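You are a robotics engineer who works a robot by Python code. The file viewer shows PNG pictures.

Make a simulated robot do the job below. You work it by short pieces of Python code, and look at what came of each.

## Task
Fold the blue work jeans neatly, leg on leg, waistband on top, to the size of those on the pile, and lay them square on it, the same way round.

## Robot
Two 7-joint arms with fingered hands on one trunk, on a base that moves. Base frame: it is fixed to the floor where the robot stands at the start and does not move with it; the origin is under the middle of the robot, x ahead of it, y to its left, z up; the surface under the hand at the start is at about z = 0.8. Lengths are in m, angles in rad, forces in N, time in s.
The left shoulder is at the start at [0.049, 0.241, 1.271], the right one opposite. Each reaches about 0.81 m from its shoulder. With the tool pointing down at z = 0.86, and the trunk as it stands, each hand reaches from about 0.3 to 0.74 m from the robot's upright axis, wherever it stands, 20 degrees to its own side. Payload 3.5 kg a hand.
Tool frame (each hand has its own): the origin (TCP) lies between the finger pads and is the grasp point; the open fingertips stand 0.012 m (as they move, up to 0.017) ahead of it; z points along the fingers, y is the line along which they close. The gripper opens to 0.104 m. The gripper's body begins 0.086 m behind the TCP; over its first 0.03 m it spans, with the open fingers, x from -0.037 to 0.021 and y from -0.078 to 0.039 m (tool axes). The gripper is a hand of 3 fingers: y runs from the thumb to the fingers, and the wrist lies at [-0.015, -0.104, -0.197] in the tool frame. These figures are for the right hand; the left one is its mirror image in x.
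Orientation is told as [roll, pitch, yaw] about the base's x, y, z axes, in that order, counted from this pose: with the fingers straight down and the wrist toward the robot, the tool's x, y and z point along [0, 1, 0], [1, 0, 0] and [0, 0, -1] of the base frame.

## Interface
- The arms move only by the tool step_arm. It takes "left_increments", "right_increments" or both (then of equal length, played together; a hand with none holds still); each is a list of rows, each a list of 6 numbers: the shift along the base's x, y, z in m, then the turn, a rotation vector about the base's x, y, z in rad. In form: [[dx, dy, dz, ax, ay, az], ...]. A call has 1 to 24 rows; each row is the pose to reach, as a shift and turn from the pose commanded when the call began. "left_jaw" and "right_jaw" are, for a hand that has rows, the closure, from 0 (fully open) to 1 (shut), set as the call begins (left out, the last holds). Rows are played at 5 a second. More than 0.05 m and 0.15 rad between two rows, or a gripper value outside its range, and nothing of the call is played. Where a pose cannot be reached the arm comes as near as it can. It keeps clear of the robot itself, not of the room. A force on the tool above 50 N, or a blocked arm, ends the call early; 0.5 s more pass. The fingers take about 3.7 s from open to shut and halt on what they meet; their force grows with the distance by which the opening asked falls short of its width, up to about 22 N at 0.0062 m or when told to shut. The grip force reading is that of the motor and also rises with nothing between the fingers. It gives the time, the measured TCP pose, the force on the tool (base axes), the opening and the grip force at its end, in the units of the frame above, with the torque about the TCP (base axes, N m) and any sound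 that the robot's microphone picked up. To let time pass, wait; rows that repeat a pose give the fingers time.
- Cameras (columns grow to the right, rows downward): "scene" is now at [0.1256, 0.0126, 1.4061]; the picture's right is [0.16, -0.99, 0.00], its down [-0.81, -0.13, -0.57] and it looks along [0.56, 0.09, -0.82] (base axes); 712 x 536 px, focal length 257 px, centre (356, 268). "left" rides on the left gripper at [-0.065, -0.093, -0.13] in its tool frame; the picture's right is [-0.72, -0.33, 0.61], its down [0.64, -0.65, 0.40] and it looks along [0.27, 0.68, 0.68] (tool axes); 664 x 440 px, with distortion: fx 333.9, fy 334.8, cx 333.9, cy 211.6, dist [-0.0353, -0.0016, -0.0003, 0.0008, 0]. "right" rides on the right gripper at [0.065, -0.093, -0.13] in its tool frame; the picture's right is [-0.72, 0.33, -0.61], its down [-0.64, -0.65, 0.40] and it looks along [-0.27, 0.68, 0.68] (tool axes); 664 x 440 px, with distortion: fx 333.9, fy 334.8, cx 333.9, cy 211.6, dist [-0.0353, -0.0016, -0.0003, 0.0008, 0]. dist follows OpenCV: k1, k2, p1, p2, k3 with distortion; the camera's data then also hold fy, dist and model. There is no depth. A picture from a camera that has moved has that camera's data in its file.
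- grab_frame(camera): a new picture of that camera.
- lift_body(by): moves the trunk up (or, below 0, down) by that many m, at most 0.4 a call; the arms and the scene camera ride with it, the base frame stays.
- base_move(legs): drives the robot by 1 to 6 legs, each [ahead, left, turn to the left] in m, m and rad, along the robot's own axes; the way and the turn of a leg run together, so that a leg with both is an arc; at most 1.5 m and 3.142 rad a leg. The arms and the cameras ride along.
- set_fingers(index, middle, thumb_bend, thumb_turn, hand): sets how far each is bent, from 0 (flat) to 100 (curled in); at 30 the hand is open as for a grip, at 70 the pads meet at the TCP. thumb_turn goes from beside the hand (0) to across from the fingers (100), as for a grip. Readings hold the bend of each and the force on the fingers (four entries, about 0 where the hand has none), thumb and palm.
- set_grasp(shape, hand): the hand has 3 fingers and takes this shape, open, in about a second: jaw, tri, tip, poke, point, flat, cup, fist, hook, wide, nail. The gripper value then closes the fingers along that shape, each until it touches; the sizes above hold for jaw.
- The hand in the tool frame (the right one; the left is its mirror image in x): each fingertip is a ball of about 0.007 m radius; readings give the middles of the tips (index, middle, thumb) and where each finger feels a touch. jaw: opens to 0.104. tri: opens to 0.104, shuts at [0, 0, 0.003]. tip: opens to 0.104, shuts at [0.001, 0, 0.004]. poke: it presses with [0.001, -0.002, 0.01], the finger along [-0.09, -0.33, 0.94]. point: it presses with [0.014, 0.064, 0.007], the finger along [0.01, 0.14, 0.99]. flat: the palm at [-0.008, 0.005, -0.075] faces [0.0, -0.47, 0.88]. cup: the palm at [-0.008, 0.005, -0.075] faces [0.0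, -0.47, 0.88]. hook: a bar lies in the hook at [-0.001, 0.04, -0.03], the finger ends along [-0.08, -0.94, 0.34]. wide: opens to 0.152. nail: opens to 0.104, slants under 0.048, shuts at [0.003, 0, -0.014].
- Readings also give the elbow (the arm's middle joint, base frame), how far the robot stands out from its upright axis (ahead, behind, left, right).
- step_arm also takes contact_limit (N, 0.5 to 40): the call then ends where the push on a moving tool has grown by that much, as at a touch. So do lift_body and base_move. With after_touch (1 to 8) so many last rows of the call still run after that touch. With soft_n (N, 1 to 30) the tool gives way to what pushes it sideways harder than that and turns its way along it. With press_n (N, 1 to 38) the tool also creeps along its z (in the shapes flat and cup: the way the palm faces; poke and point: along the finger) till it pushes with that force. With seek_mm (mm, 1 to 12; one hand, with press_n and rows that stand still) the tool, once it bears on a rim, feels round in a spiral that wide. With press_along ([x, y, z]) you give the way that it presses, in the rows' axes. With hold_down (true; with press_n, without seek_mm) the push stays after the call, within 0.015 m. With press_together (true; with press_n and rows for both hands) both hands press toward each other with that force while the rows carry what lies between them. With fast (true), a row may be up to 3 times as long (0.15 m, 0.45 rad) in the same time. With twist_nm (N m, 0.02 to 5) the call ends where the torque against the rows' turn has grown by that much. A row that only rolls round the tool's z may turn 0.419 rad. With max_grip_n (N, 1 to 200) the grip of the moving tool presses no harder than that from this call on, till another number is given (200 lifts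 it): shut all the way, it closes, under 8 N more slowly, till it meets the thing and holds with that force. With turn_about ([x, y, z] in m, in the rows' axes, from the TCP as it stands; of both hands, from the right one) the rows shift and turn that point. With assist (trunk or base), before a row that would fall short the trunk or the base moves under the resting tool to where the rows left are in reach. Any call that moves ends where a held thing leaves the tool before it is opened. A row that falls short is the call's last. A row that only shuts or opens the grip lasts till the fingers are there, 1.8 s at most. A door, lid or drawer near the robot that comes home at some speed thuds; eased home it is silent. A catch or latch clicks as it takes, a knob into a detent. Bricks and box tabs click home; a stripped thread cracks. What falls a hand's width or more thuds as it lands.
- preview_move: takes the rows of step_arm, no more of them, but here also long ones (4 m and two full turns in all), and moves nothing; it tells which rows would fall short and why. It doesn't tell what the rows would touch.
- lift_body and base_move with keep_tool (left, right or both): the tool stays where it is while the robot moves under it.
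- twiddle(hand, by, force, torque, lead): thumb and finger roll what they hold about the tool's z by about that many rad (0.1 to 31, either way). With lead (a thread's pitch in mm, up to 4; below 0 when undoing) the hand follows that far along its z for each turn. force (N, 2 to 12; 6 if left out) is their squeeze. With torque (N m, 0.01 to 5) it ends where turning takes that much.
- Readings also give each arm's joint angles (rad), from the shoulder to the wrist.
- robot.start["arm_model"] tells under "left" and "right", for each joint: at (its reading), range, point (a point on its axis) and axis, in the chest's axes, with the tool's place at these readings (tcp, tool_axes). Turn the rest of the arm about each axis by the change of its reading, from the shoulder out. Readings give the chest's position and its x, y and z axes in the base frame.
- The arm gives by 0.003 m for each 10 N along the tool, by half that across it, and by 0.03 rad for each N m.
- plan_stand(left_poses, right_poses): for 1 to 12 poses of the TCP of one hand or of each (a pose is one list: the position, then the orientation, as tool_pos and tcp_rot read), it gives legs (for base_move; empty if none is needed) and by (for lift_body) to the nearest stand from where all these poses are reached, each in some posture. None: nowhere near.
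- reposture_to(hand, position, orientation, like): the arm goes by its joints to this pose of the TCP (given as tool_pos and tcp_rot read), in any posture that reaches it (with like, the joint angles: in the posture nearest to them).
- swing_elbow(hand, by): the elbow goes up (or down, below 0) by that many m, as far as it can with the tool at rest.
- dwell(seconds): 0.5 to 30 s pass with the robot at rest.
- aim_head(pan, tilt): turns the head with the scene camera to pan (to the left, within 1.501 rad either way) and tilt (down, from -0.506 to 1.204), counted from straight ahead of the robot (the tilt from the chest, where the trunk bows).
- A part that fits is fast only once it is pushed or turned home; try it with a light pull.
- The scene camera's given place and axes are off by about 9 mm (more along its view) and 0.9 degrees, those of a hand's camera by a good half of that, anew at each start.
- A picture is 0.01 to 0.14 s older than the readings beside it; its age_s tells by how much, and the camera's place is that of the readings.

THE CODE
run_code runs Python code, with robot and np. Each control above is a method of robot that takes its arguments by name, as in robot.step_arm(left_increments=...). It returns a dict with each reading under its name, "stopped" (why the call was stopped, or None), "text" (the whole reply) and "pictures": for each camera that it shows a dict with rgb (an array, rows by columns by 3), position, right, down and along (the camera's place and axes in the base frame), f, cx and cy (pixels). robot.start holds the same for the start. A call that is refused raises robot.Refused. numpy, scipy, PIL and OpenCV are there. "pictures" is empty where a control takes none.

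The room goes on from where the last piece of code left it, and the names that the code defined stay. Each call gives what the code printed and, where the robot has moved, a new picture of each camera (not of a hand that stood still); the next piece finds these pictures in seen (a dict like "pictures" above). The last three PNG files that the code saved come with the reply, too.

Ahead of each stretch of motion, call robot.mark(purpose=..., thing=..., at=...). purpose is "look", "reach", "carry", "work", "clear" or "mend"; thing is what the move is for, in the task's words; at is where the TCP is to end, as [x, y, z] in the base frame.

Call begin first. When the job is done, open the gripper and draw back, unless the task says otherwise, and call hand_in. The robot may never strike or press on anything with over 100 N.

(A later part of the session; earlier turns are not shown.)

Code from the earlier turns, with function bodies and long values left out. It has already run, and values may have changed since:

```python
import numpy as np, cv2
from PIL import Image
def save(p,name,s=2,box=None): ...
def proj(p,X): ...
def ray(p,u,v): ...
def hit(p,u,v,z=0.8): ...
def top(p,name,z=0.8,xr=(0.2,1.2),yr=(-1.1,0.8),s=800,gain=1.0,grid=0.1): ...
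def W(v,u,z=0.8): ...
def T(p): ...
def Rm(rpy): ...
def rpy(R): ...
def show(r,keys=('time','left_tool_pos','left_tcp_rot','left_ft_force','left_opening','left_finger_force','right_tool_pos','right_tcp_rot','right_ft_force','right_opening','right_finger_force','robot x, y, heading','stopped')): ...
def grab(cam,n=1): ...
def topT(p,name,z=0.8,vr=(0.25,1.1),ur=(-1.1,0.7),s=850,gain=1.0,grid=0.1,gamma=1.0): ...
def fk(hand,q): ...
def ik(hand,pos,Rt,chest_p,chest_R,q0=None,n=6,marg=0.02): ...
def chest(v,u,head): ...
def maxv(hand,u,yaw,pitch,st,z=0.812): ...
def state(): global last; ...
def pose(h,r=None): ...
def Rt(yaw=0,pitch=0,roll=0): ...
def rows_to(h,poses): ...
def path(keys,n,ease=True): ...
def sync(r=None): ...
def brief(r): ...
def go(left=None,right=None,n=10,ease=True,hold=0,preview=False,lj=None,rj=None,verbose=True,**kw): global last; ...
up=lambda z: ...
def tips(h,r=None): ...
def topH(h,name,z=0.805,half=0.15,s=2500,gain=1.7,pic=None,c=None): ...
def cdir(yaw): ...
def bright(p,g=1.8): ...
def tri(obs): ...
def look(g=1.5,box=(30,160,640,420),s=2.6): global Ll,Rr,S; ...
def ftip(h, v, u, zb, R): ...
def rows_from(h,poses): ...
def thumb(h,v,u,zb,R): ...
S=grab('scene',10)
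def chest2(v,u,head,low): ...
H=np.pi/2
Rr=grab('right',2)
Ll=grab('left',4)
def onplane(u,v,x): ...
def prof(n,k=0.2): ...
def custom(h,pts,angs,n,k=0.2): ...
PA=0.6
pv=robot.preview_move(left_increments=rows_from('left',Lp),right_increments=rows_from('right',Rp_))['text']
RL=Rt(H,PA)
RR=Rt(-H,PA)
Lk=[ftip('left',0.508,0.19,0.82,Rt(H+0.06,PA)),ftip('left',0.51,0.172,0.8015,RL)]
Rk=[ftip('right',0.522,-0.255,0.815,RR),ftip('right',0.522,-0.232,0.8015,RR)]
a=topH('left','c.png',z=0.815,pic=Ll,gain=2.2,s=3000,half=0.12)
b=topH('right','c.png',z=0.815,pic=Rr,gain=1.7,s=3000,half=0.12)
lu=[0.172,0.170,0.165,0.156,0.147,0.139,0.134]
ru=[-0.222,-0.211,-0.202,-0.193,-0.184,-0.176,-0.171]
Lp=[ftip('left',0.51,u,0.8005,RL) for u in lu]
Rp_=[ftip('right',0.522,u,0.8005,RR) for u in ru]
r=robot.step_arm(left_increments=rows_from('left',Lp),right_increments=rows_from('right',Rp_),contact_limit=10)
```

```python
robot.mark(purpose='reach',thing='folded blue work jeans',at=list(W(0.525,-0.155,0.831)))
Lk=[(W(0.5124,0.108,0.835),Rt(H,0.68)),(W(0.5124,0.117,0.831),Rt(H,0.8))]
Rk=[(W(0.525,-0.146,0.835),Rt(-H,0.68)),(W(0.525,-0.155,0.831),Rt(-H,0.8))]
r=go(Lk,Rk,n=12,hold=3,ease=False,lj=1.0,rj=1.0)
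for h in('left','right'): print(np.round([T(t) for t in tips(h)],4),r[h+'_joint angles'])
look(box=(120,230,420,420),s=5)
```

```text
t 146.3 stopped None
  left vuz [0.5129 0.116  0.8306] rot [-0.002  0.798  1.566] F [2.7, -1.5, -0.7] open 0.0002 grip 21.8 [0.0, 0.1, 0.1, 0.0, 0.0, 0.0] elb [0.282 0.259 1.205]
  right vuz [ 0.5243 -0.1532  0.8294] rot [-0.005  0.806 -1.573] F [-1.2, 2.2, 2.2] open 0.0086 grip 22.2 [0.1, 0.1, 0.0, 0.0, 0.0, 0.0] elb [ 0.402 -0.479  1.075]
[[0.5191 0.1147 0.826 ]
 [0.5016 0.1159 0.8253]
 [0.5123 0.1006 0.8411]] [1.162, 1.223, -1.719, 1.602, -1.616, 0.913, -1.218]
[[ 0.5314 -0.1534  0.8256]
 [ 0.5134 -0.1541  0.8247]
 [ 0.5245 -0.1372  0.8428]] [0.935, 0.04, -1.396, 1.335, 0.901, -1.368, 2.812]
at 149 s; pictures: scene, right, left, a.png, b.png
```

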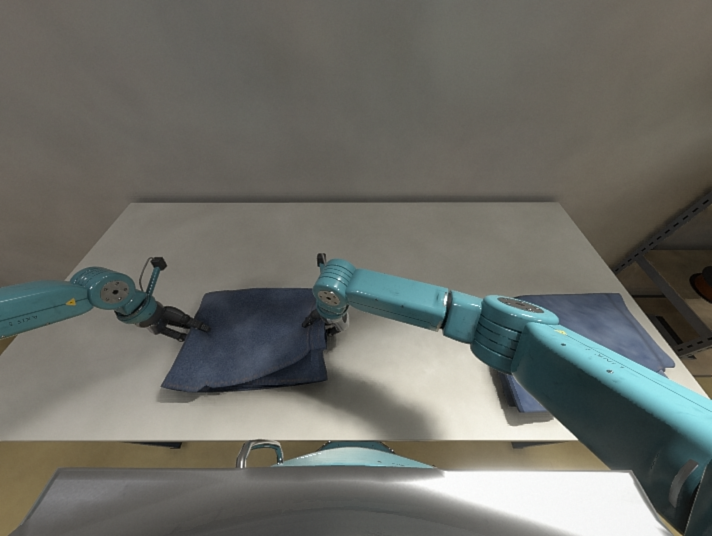

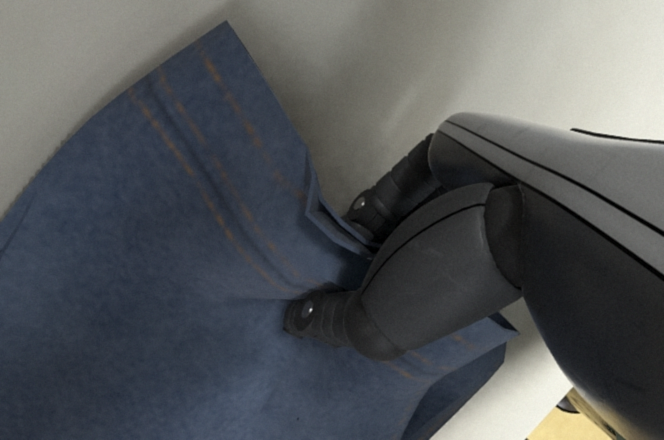

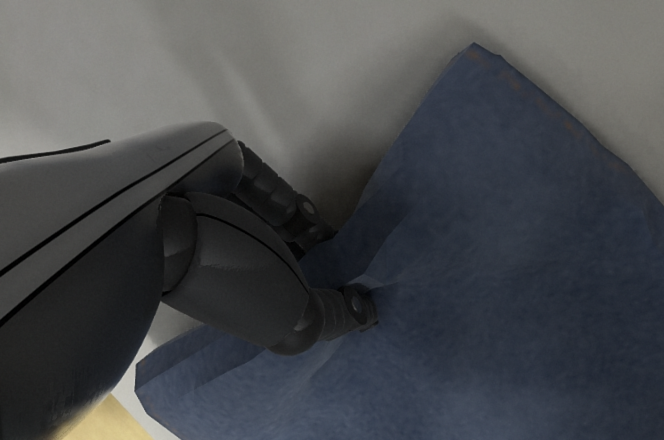

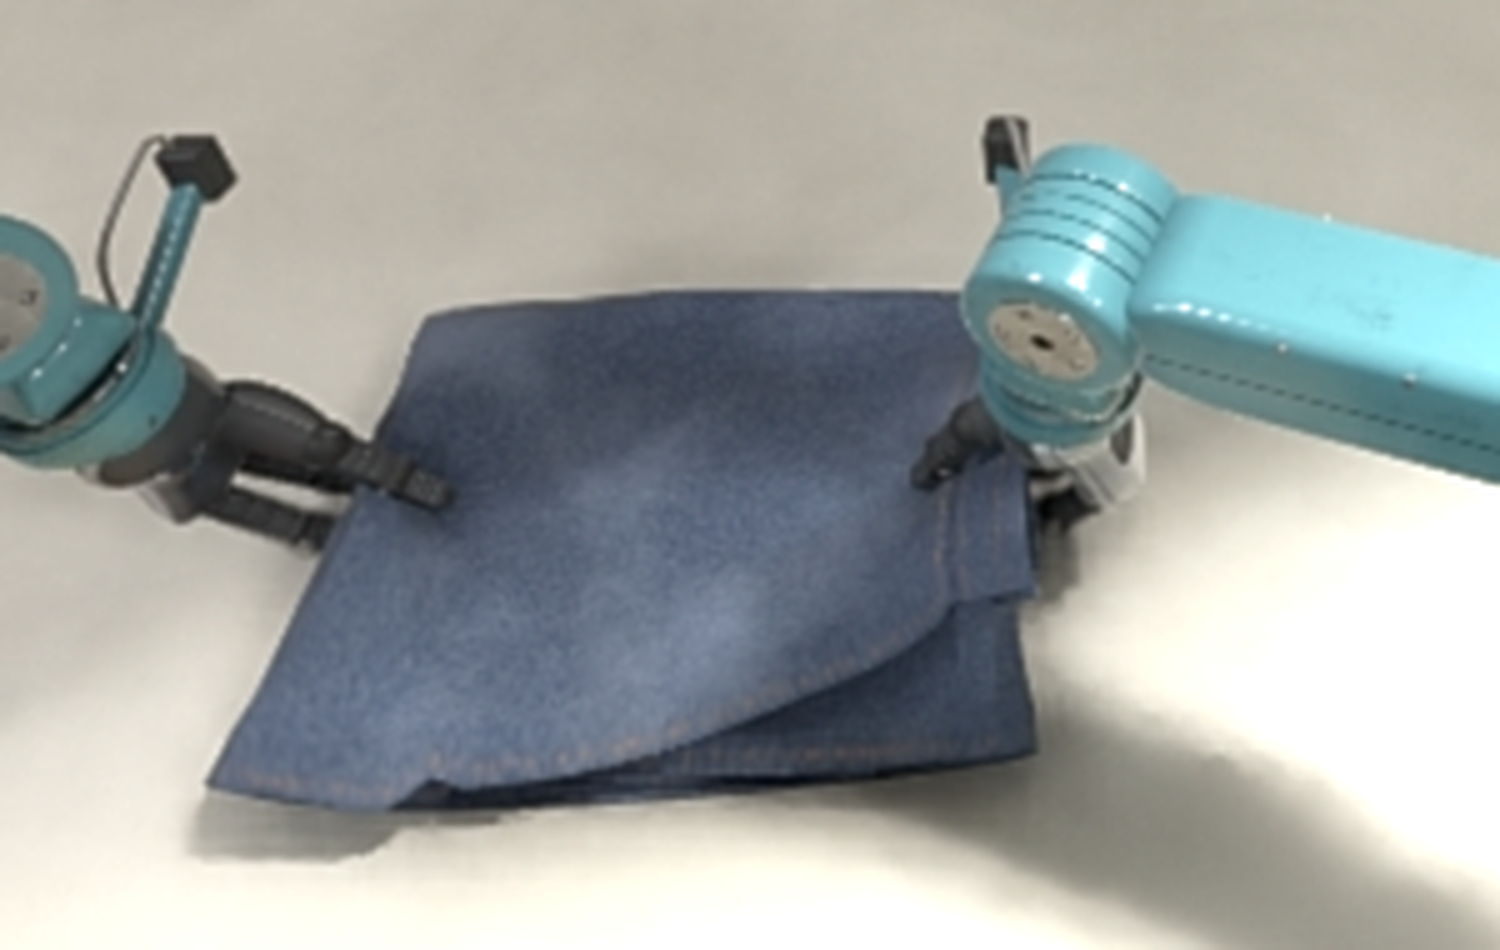

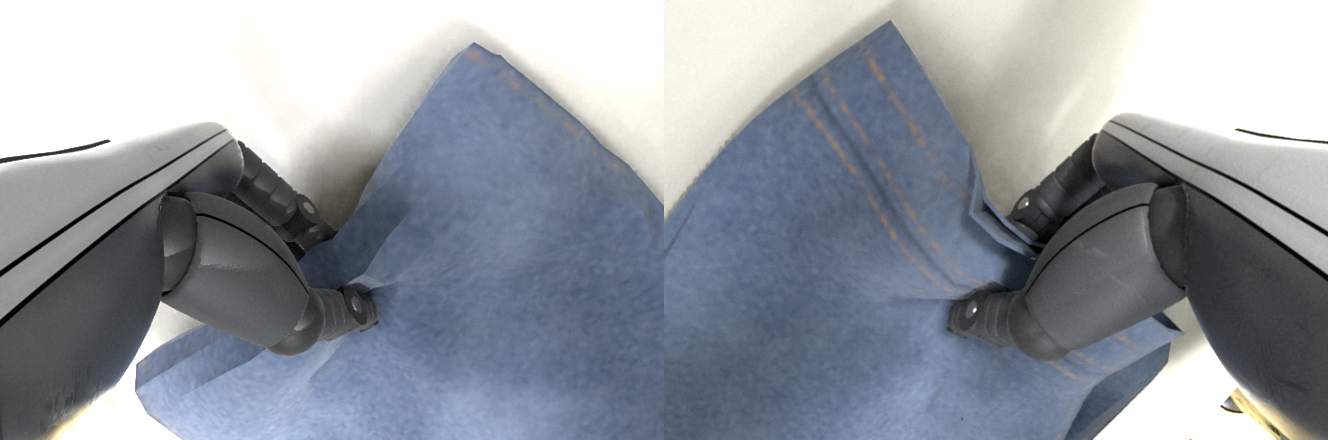

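```python
robot.mark(purpose='carry',thing='folded blue work jeans',at=list(W(0.524,-0.156,0.90)))
r=go([(W(0.5129,0.118,0.895),Rt(H,0.9))],[(W(0.5243,-0.156,0.895),Rt(-H,0.9))],n=7)
look(box=(120,200,420,420),s=5)
```

```text
t 150.4 stopped None
  left vuz [0.5124 0.1166 0.894 ] rot [0.002 0.904 1.571] F [3.6, -4.2, -3.6] open 0.0 grip 22.0 [0.0, 0.0, 0.1, 0.0, 0.0, 0.2] elb [0.258 0.272 1.228]
  right vuz [ 0.5243 -0.155   0.895 ] rot [-0.002  0.899 -1.571] F [-1.9, 4.7, -1.4] open 0.0 grip 22.0 [0.0, 0.0, 0.0, 0.0, 0.0, 0.1] elb [ 0.413 -0.507  1.088]
at 151 s; pictures: scene, right, left, a.png, b.png
```

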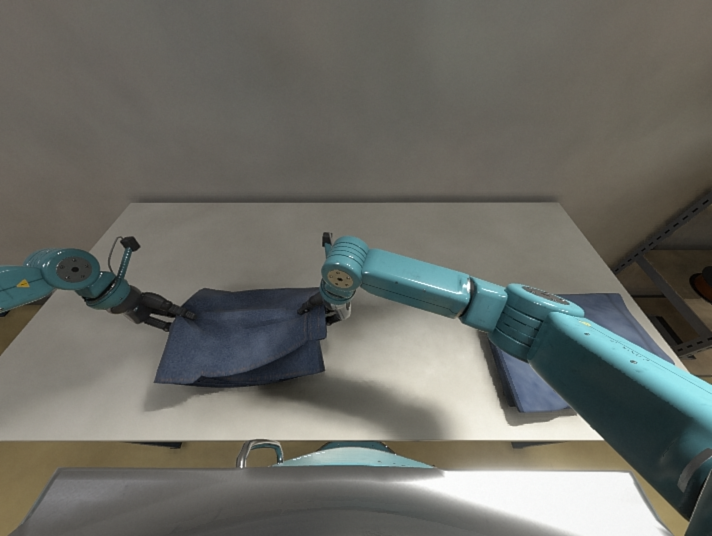

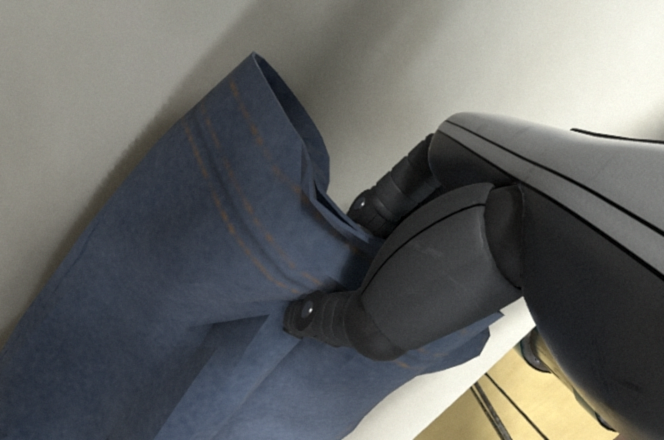

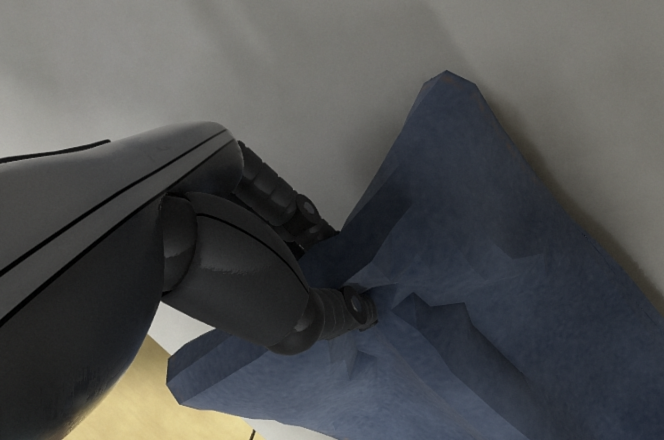

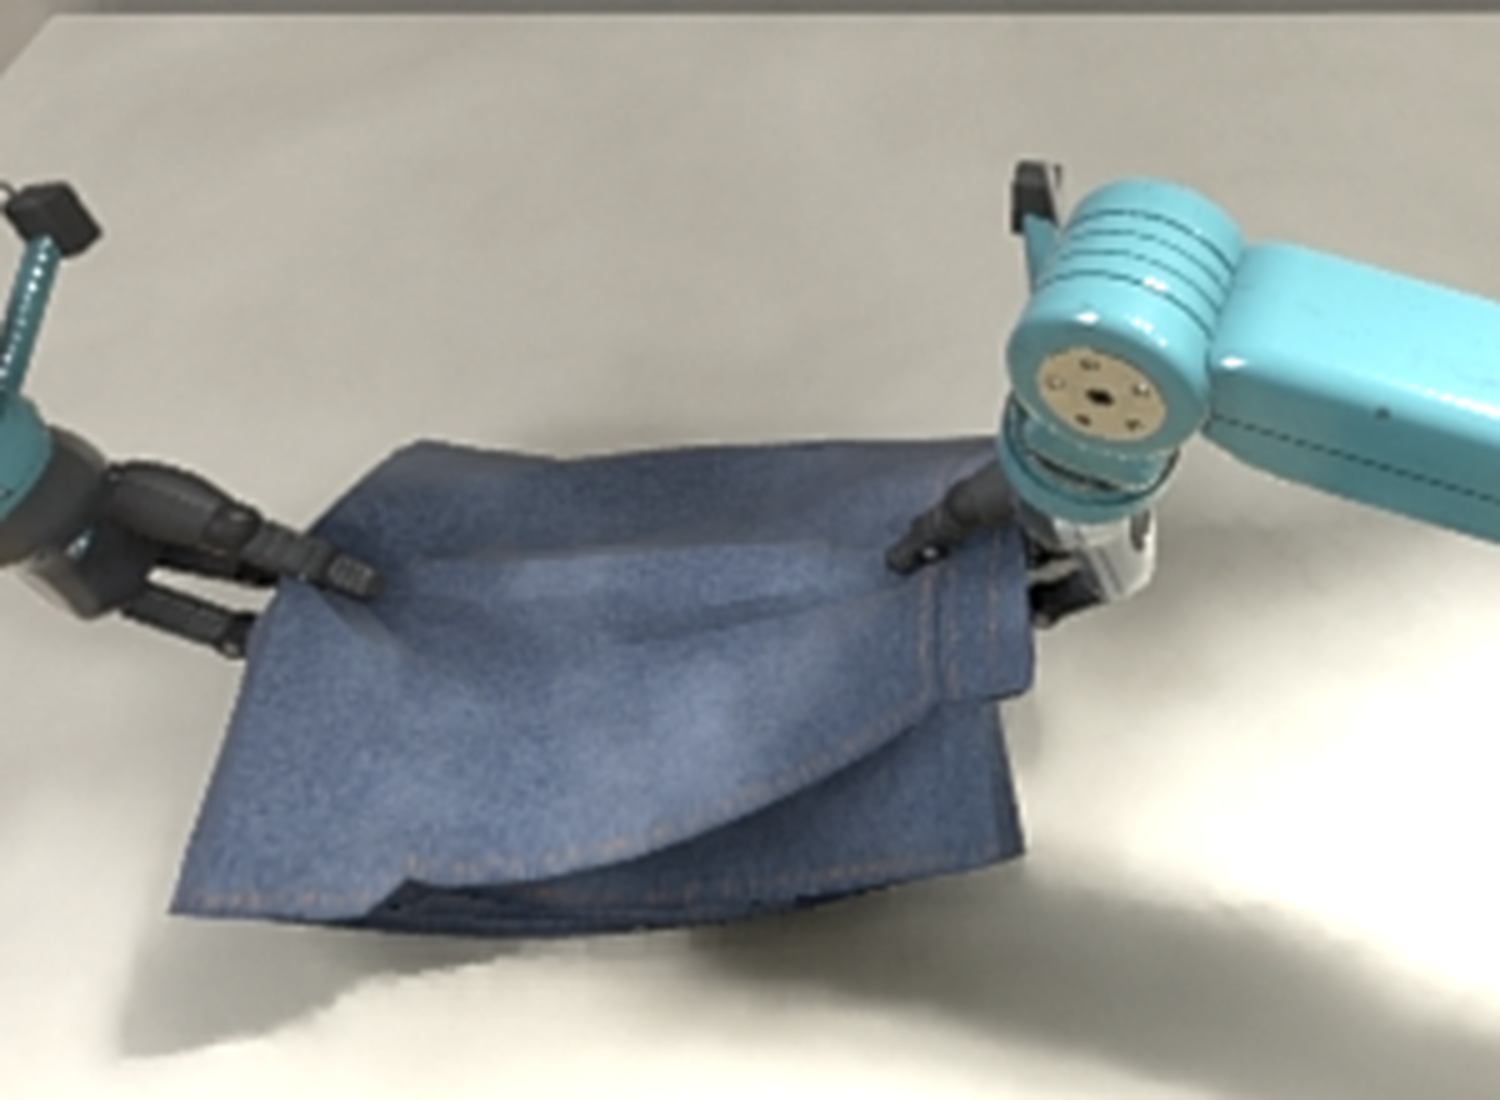

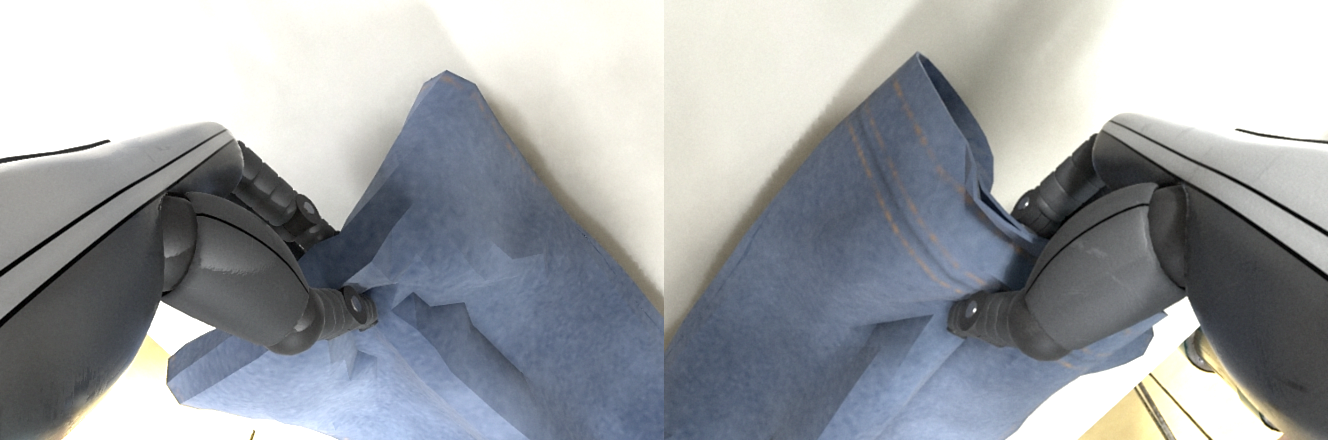

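```python
YW=0.027
Lk=[(W(0.512,0.10,0.945),Rt(H+0.005,0.92)),(W(0.511,-0.02,0.978),Rt(H+0.015,0.95)),(W(0.5085,-0.207,0.982),Rt(H+YW,0.95))]
Rk=[(W(0.525,-0.174,0.945),Rt(-H+0.005,0.92)),(W(0.526,-0.294,0.978),Rt(-H+0.015,0.95)),(W(0.528,-0.481,0.982),Rt(-H+YW,0.95))]
go(Lk+[(W(0.5085,-0.207,0.875),Rt(H+YW,0.9))],Rk+[(W(0.528,-0.481,0.875),Rt(-H+YW,0.9))],n=16,preview=True)
robot.mark(purpose='carry',thing='folded blue work jeans',at=list(W(0.494,-0.885,0.982)))
r=go(Lk,Rk,n=15)
look(box=(200,200,712,440),s=3)
```

```text
every row is in reach
left fingertips at the last pose, as now bent (base frame): [[0.542, -0.12, 0.873], [0.523, -0.123, 0.872], [0.538, -0.133, 0.888]]
right fingertips at the last pose, as now bent (base frame): [[0.605, -0.386, 0.872], [0.588, -0.388, 0.871], [0.597, -0.373, 0.89]]
t 154.1 stopped None
  left vuz [ 0.5085 -0.2077  0.9824] rot [-0.002  0.949  1.599] F [4.4, -5.5, -3.4] open 0.0 grip 22.0 [0.0, 0.0, 0.0, 0.0, 0.0, 0.1] elb [0.41  0.159 1.21 ]
  right vuz [ 0.5271 -0.48    0.9814] rot [ 0.007  0.951 -1.539] F [-3.1, 7.0, -1.4] open 0.0 grip 21.8 [0.0, 0.0, 0.1, 0.0, 0.0, 0.0] elb [ 0.295 -0.754  1.171]
at 155 s; pictures: scene, right, left, a.png, b.png
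```

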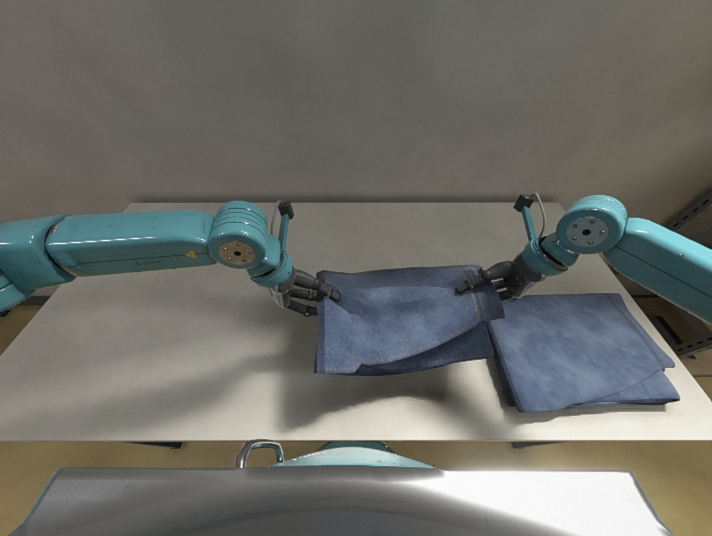

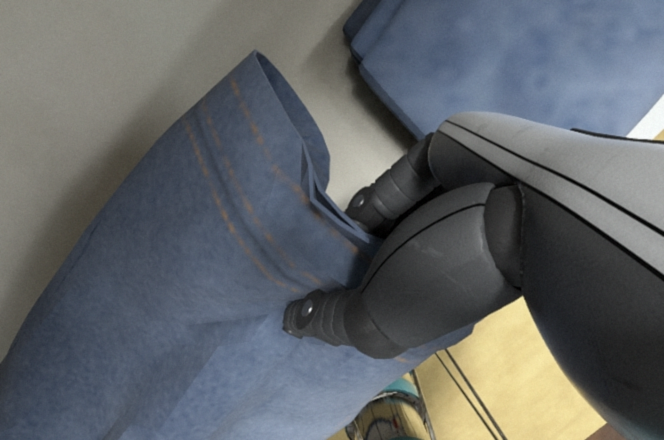

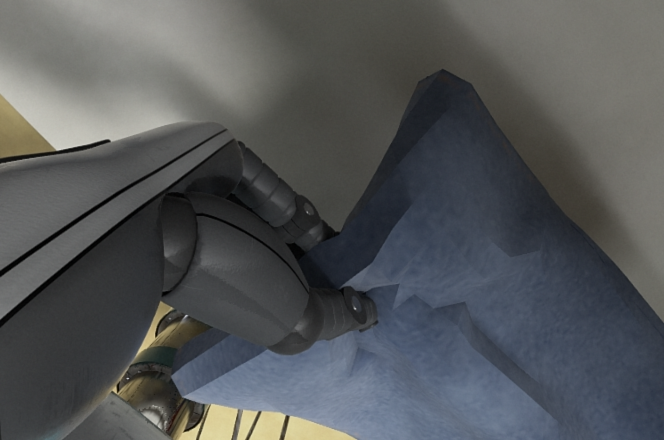

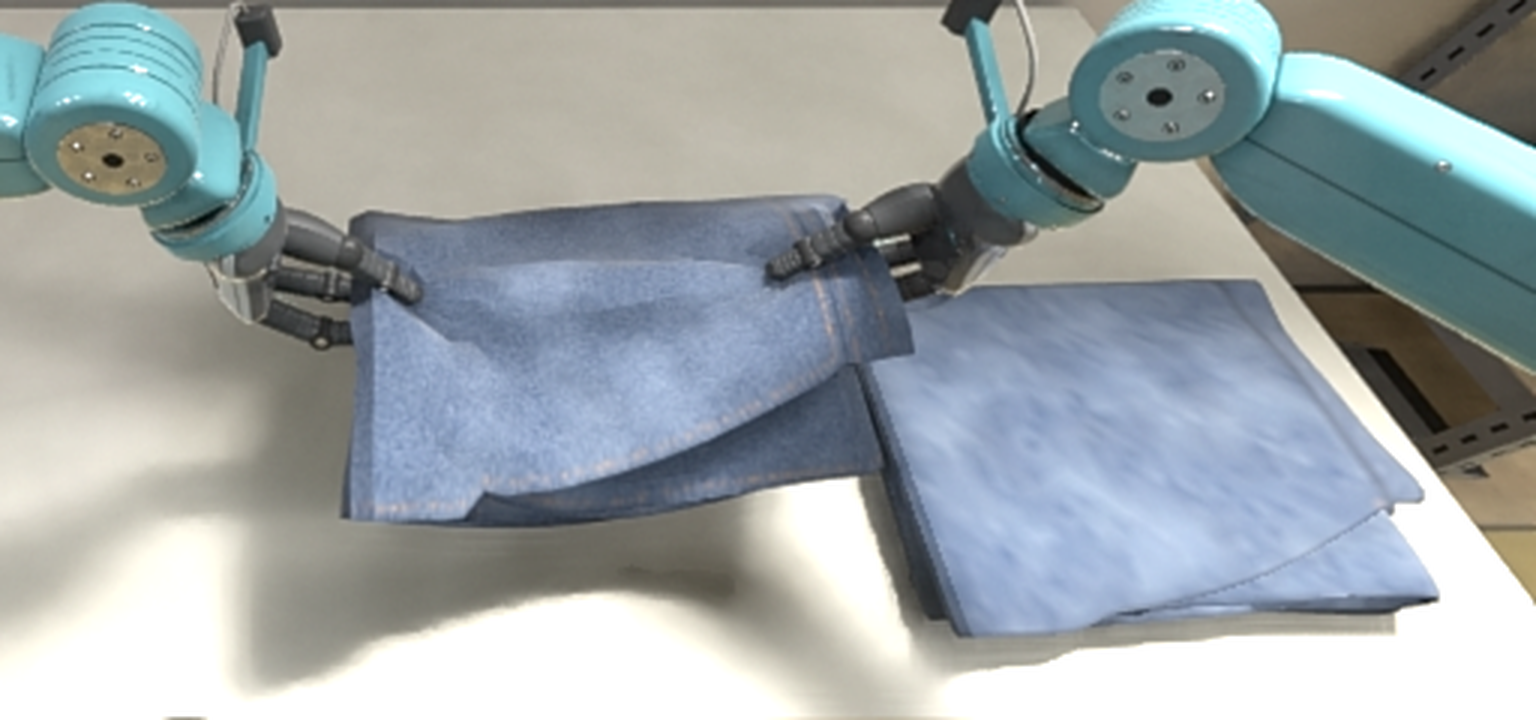

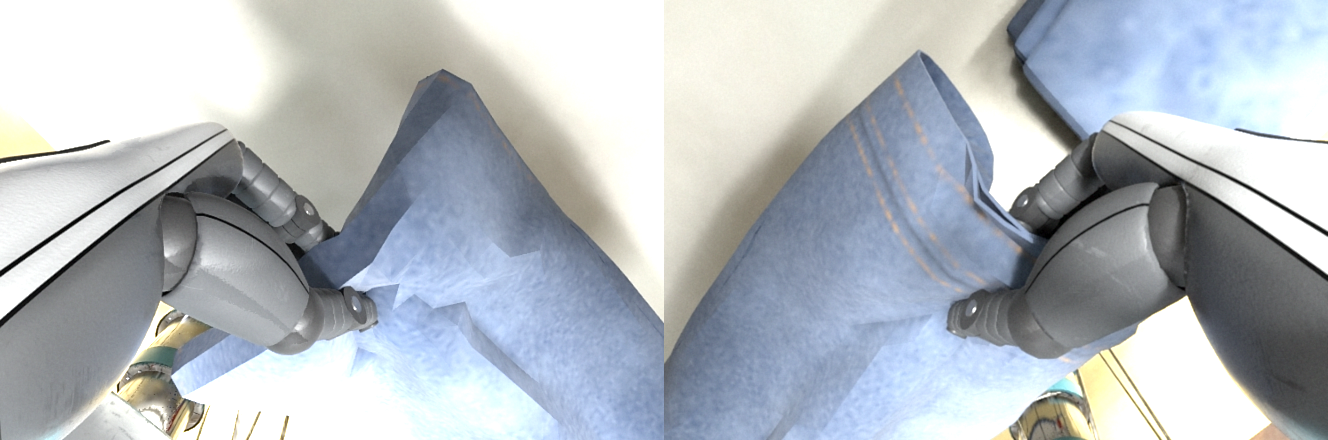

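```python
print([np.round(T(hit(S,370,375,z=z)),3) for z in (0.86,0.88,0.90)])
S8=S
r=robot.base_move(legs=[[-0.035,-0.405,0]]); last=r; brief(r); print(T(r['robot x, y, heading'][:2]+[0]),r['robot x, y, heading'])
look(box=(200,200,600,460),s=3.8)
```

```text
[array([ 0.408, -0.284,  0.86 ]), array([ 0.402, -0.283,  0.88 ]), array([ 0.396, -0.282,  0.9  ])]
t 157.8 stopped None
  left vuz [ 0.4739 -0.6154  0.9826] rot [-0.002  0.949  1.594] F [3.6, -6.1, -3.6] open 0.0 grip 22.1 [0.0, 0.0, 0.1, 0.0, 0.1, 0.2] elb [ 0.378 -0.248  1.21 ]
  right vuz [ 0.4911 -0.8878  0.9815] rot [ 0.004  0.951 -1.545] F [-2.5, 5.6, -1.3] open 0.0 grip 21.8 [0.0, 0.0, 0.0, 0.0, 0.0, 0.1] elb [ 0.258 -1.161  1.171]
[ 0.08838667 -0.66333102  0.        ] [0.1955, -0.64, 0.163]
at 159 s; pictures: scene, right, left, a.png, b.png
```

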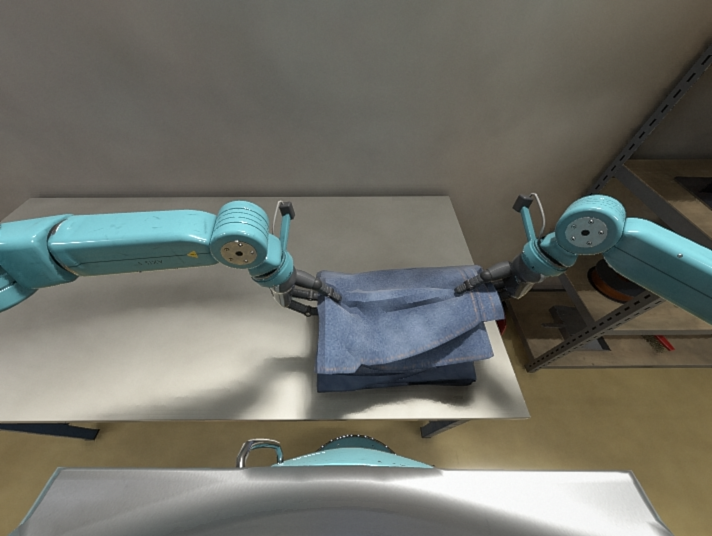

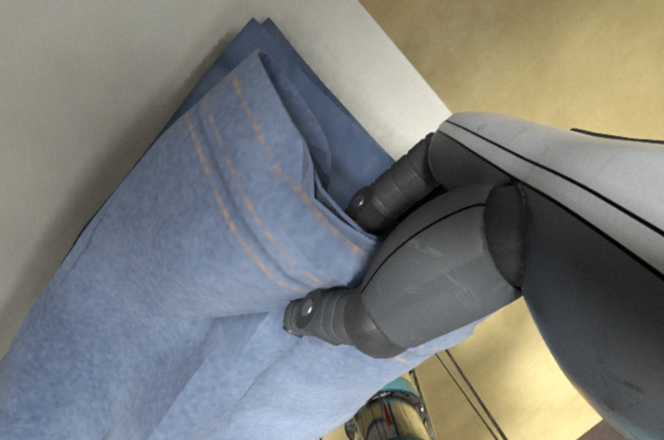

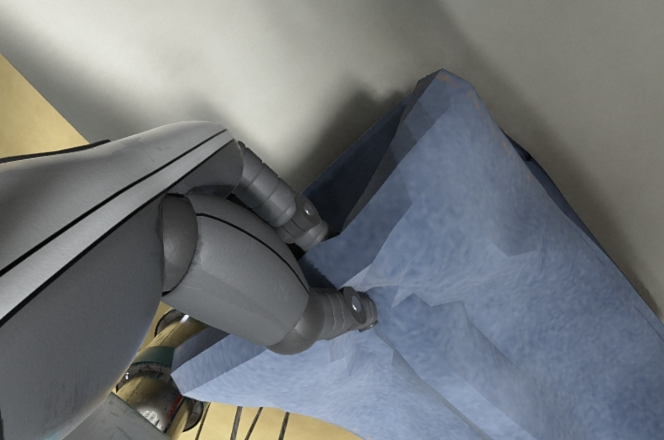

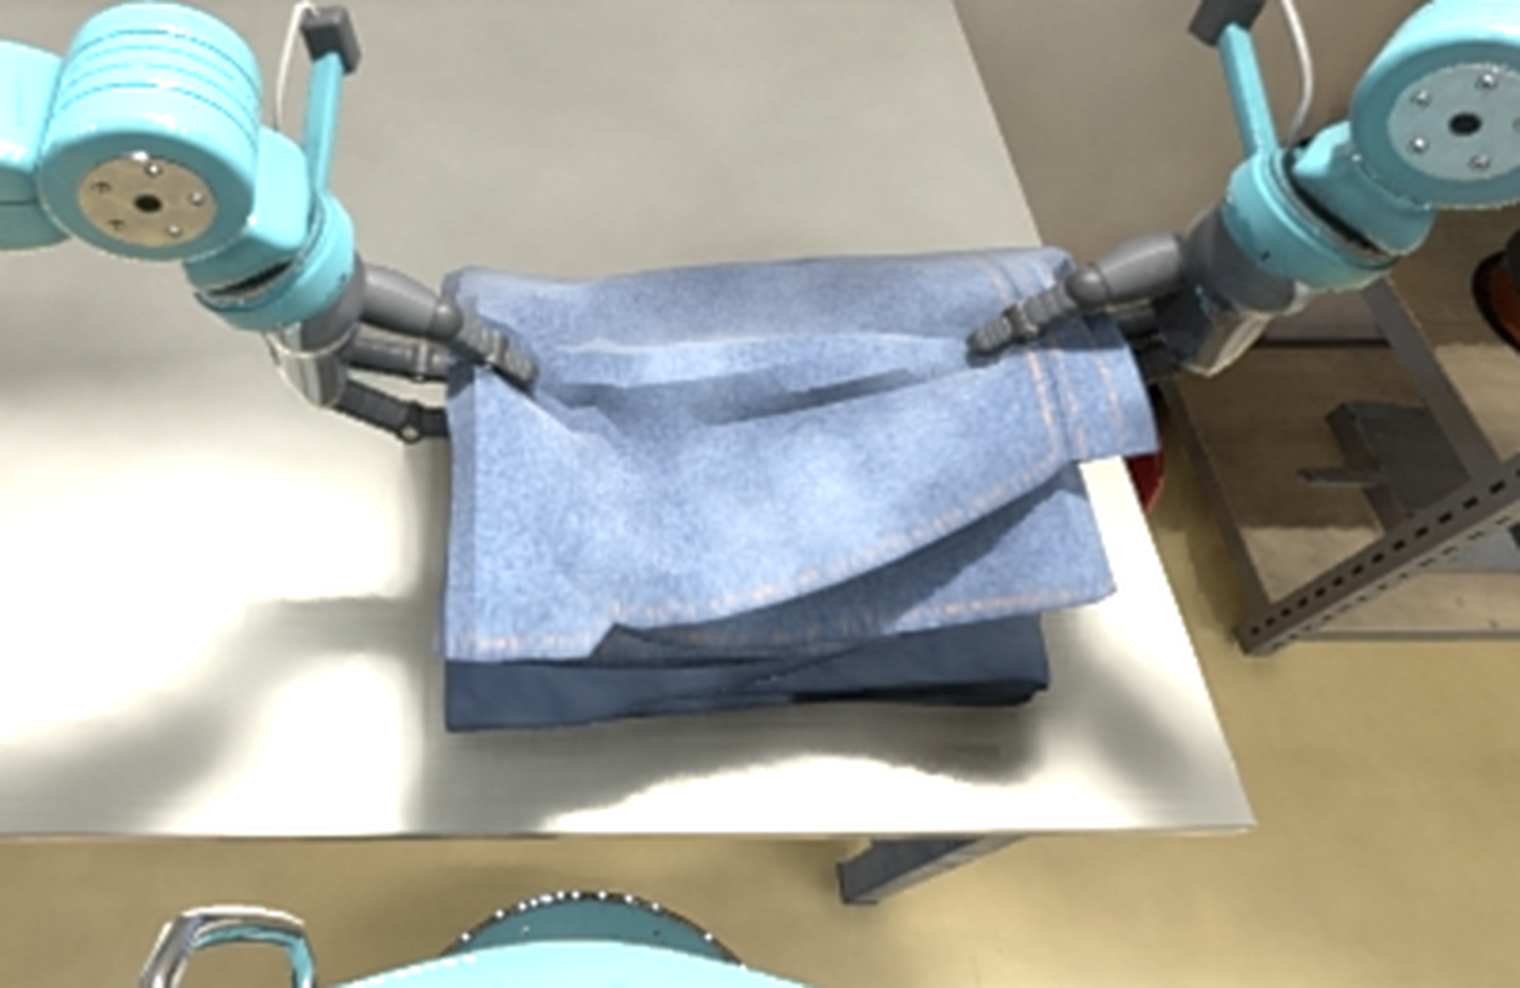

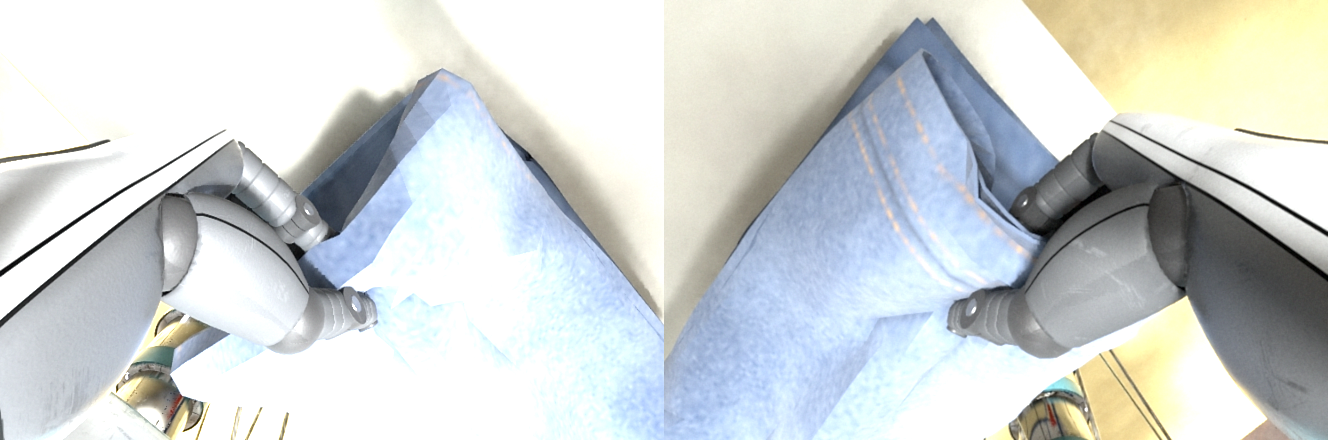

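```python
print('near left',tri([(S8,519.3,411.5),(S,317.5,391.5)]))
print('near right',tri([(S8,679.3,399.3),(S,475.5,381)]))
print('table corner',np.round(T(hit(S,529.5,417.5,0.8)),4))
for uv in((252,18),(270,18)): print([np.round(T(hit(Rr,*uv,z=z)),3) for z in (0.82,0.845)])
print('far waist corner',tri([(S8,619.5,293.5),(Rr,252,18)]))
for uv in((407,96),(303,197),(512,139)): print([np.round(T(hit(Ll,*uv,z=z)),3) for z in (0.83,0.845)])
```

```text
near left (array([ 0.3474, -0.5822,  0.829 ]), array([0.001, 0.001]))
near right (array([ 0.3681, -0.9182,  0.8296]), array([0.0005, 0.0005]))
table corner [ 0.3033 -1.0222  0.8   ]
[array([ 0.635, -0.959,  0.82 ]), array([ 0.629, -0.957,  0.845])]
[array([ 0.625, -0.969,  0.82 ]), array([ 0.619, -0.967,  0.845])]
far waist corner (array([ 0.6295, -0.9592,  0.8288]), array([0.0037, 0.0037]))
[array([ 0.57 , -0.579,  0.83 ]), array([ 0.569, -0.578,  0.845])]
[array([ 0.441, -0.584,  0.83 ]), array([ 0.446, -0.583,  0.845])]
[array([ 0.615, -0.666,  0.83 ]), array([ 0.611, -0.661,  0.845])]
at 159 s; pictures: none, as the robot has not moved
```

```python
robot.mark(purpose='carry',thing='folded blue work jeans',at=list(W(0.494,-0.889,0.876)))
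Lk=[(W(0.4755,-0.6165,0.93),Rt(H+YW,0.95)),(W(0.4755,-0.617,0.877),Rt(H+YW,0.92))]
Rk=[(W(0.494,-0.889,0.93),Rt(-H+YW,0.95)),(W(0.494,-0.889,0.877),Rt(-H+YW,0.92))]
r=go(Lk,Rk,n=11)
look(box=(200,200,600,460),s=3.8,g=1.2)
topT(S,'c.png',gain=1.2,z=0.86,s=2400,ur=(-1.03,-0.5),vr=(0.3,0.7),grid=0.05);
```

```text
t 161.4 stopped None
  left vuz [ 0.475  -0.6174  0.8788] rot [-0.003  0.927  1.59 ] F [2.2, -0.7, 5.0] open 0.0 grip 21.7 [0.0, 0.2, 0.0, 0.1, 0.1, 0.0] elb [ 0.372 -0.268  1.158]
  right vuz [ 0.4941 -0.8892  0.8795] rot [ 0.003  0.923 -1.539] F [-1.7, 0.9, 8.7] open 0.0 grip 21.7 [0.1, 0.0, 0.0, 0.0, 0.0, 0.1] elb [ 0.257 -1.142  1.132]
at 165 s; pictures: scene, right, left, a.png, b.png, c.png
```

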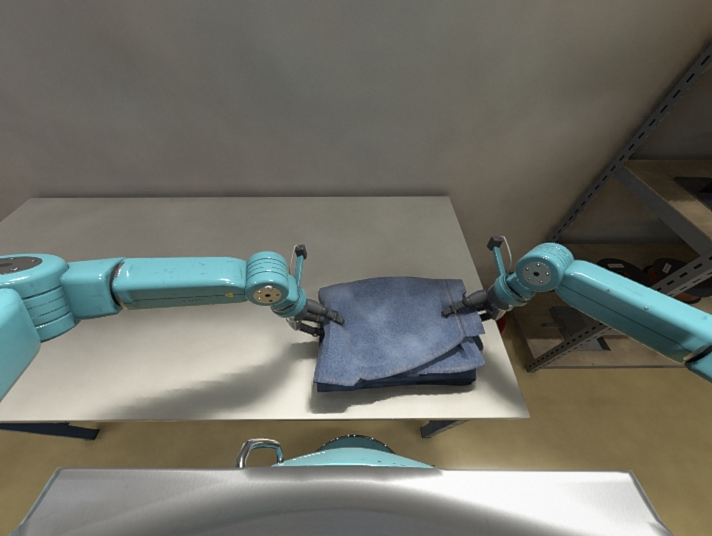

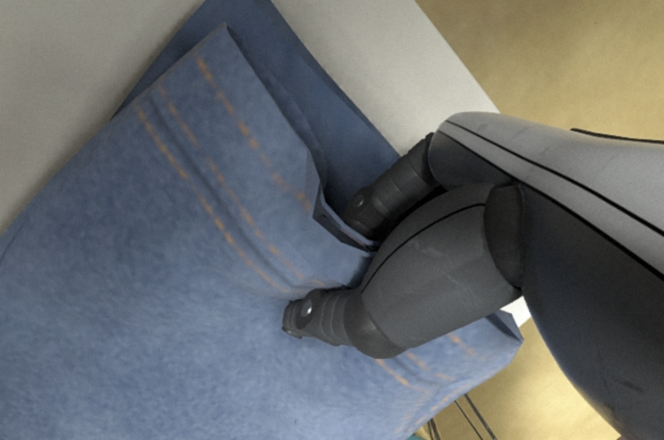

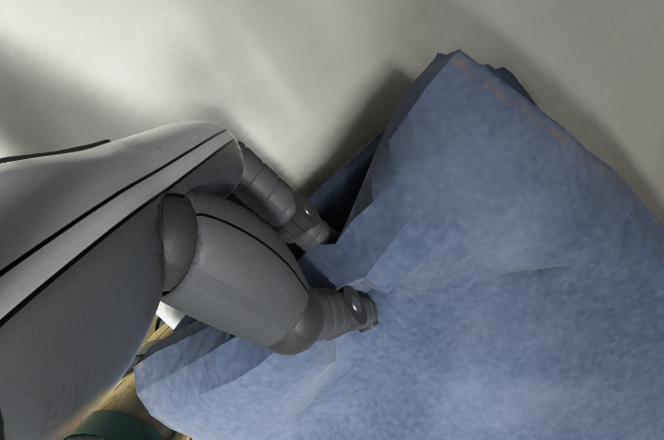

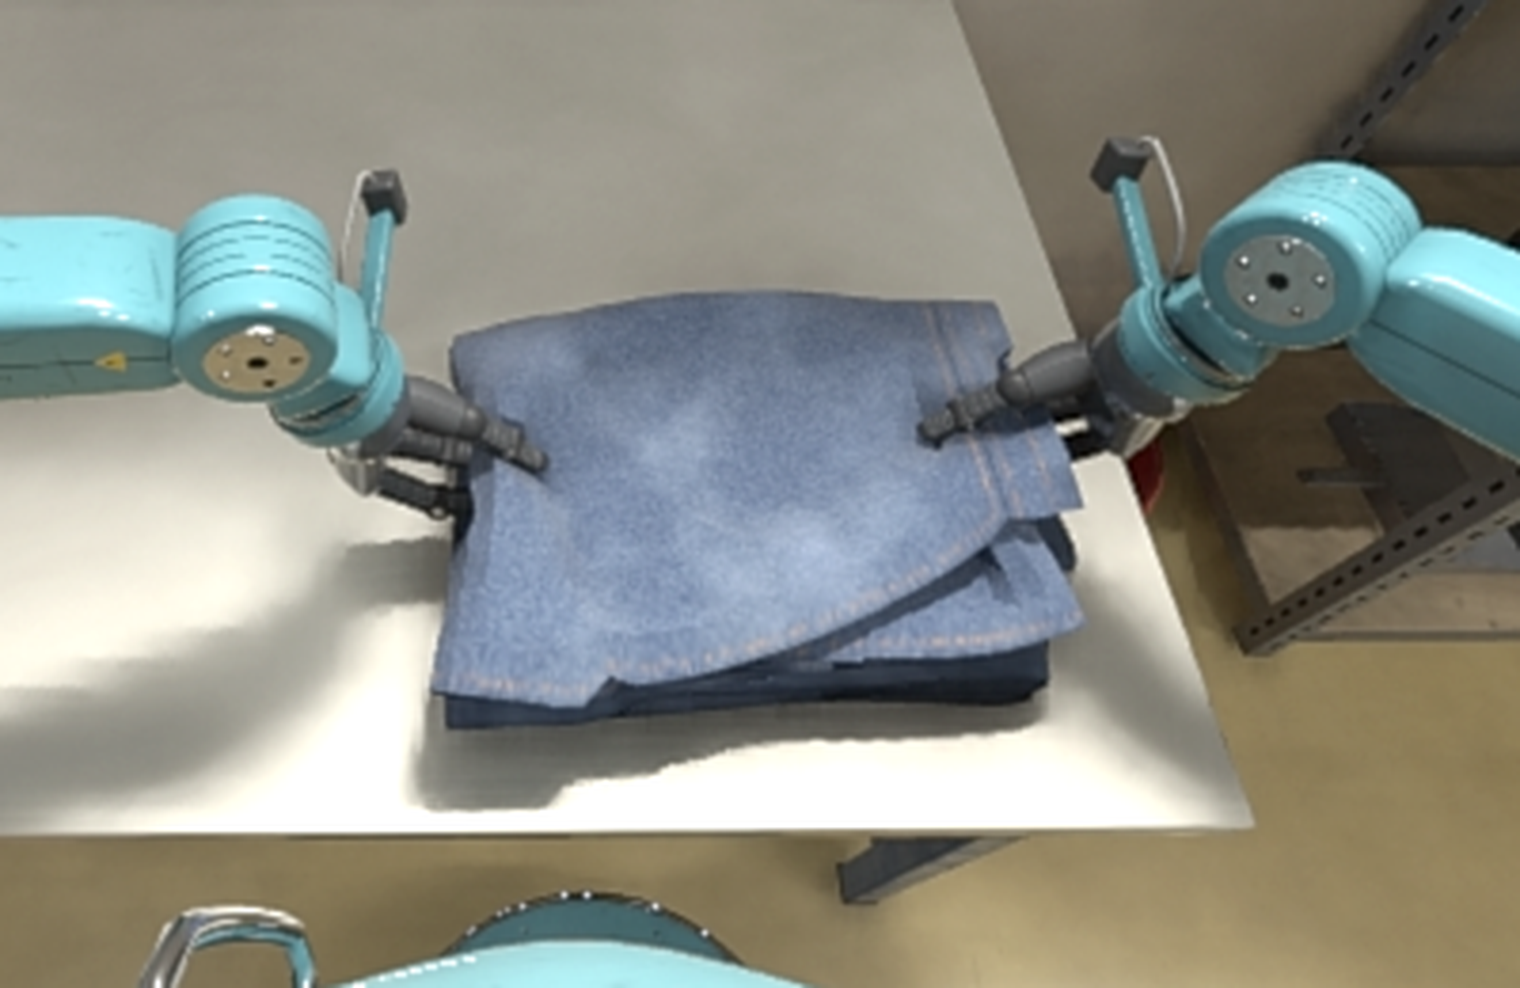

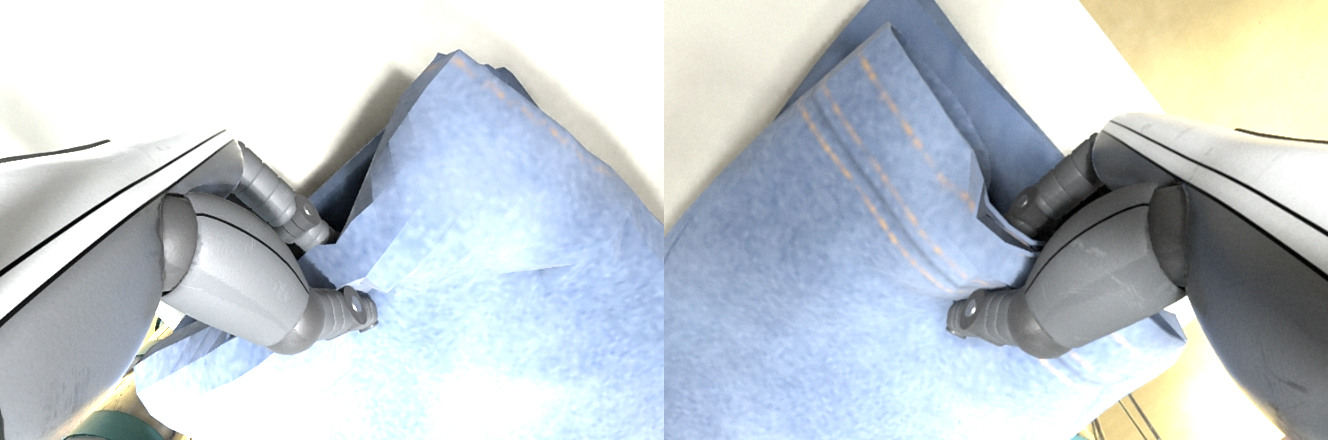

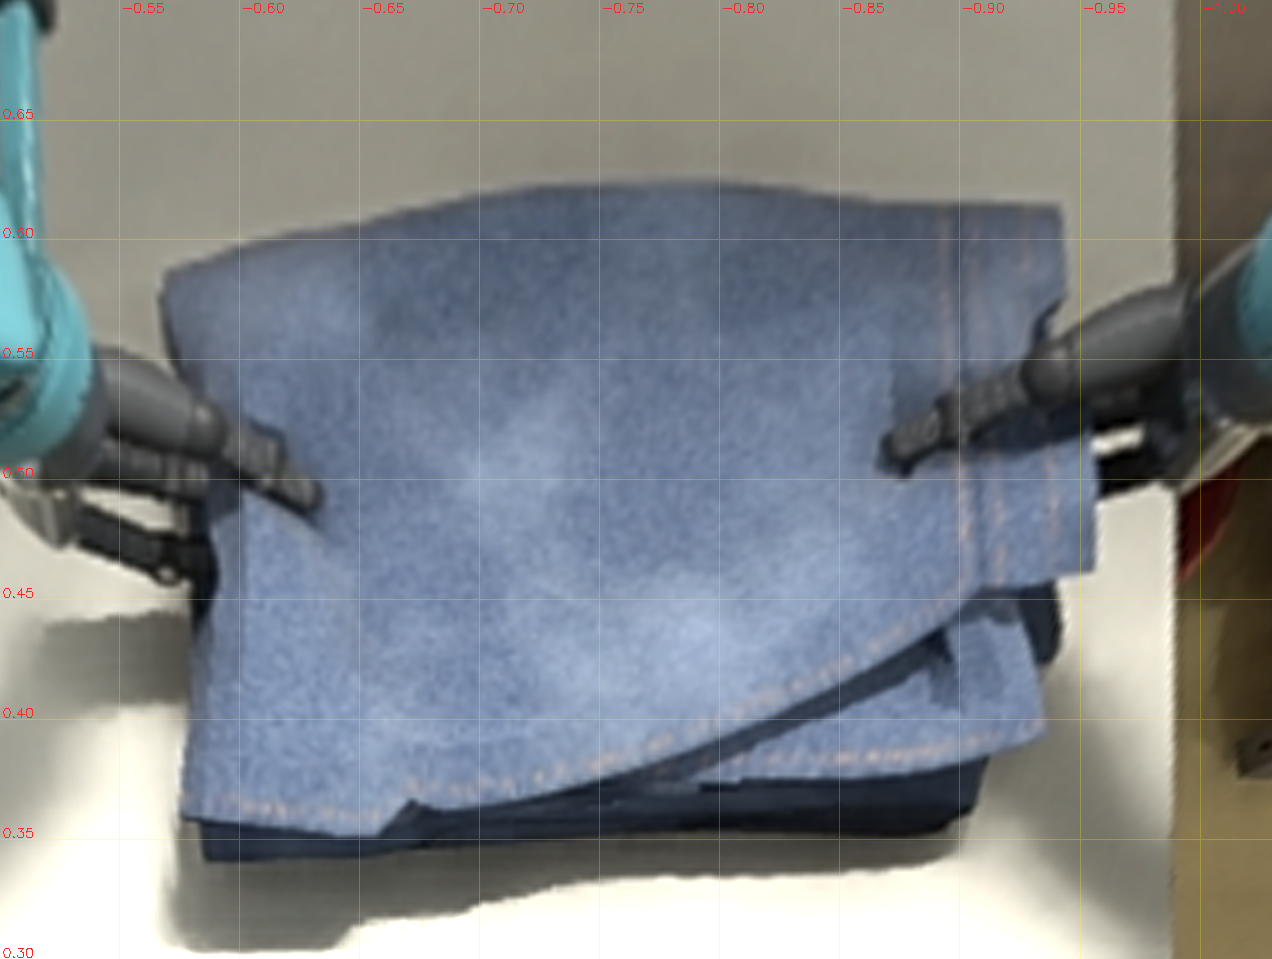

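```python
robot.mark(purpose='clear',thing='folded blue work jeans',at=list(W(0.496,-0.965,0.895)))
Lk=[(W(0.4752,-0.615,0.885),Rt(H+YW,0.78)),(W(0.475,-0.607,0.888),Rt(H+YW,0.68))]
Rk=[(W(0.494,-0.891,0.886),Rt(-H+YW,0.78)),(W(0.4943,-0.899,0.889),Rt(-H+YW,0.68))]
r=go(Lk,Rk,n=7,ease=False,lj=0.42,rj=0.42)
r=go([(W(0.474,-0.575,0.889),Rt(H+YW,0.66)),(W(0.473,-0.545,0.90),Rt(H+YW,0.66))],[(W(0.495,-0.935,0.891),Rt(-H+YW,0.66)),(W(0.496,-0.972,0.902),Rt(-H+YW,0.66))],n=7)
look(box=(200,200,600,460),s=3.8,g=1.2)
topT(S,'c.png',gain=1.2,z=0.865,s=2400,ur=(-1.03,-0.5),vr=(0.3,0.7),grid=0.05);
```

```text
t 167.0 stopped None
  left vuz [ 0.4752 -0.6062  0.8864] rot [0.004 0.674 1.602] F [2.1, 0.2, -0.8] open 0.0616 grip 0.1 [0.0, 0.0, 0.0, 0.1, 0.0, 0.1] elb [ 0.399 -0.302  1.178]
  right vuz [ 0.4947 -0.8988  0.8886] rot [ 0.005  0.675 -1.543] F [-0.8, -0.3, 7.9] open 0.0649 grip 0.0 [0.9, 5.0, 0.0, 0.0, 0.0, 0.0] elb [ 0.277 -1.132  1.134]
t 168.8 stopped None
  left vuz [ 0.4725 -0.5449  0.9001] rot [0.002 0.658 1.602] F [2.0, 0.5, -0.9] open 0.0605 grip 0.0 [0.0, 0.1, 0.1, 0.1, 0.0, 0.0] elb [ 0.375 -0.251  1.195]
  right vuz [ 0.4954 -0.9715  0.9004] rot [ 0.     0.667 -1.545] F [-1.3, 0.2, 1.6] open 0.061 grip 0.1 [0.1, 0.1, 0.1, 0.0, 0.0, 0.0] elb [ 0.25  -1.162  1.165]
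at 169 s; pictures: scene, right, left, a.png, b.png, c.png
```

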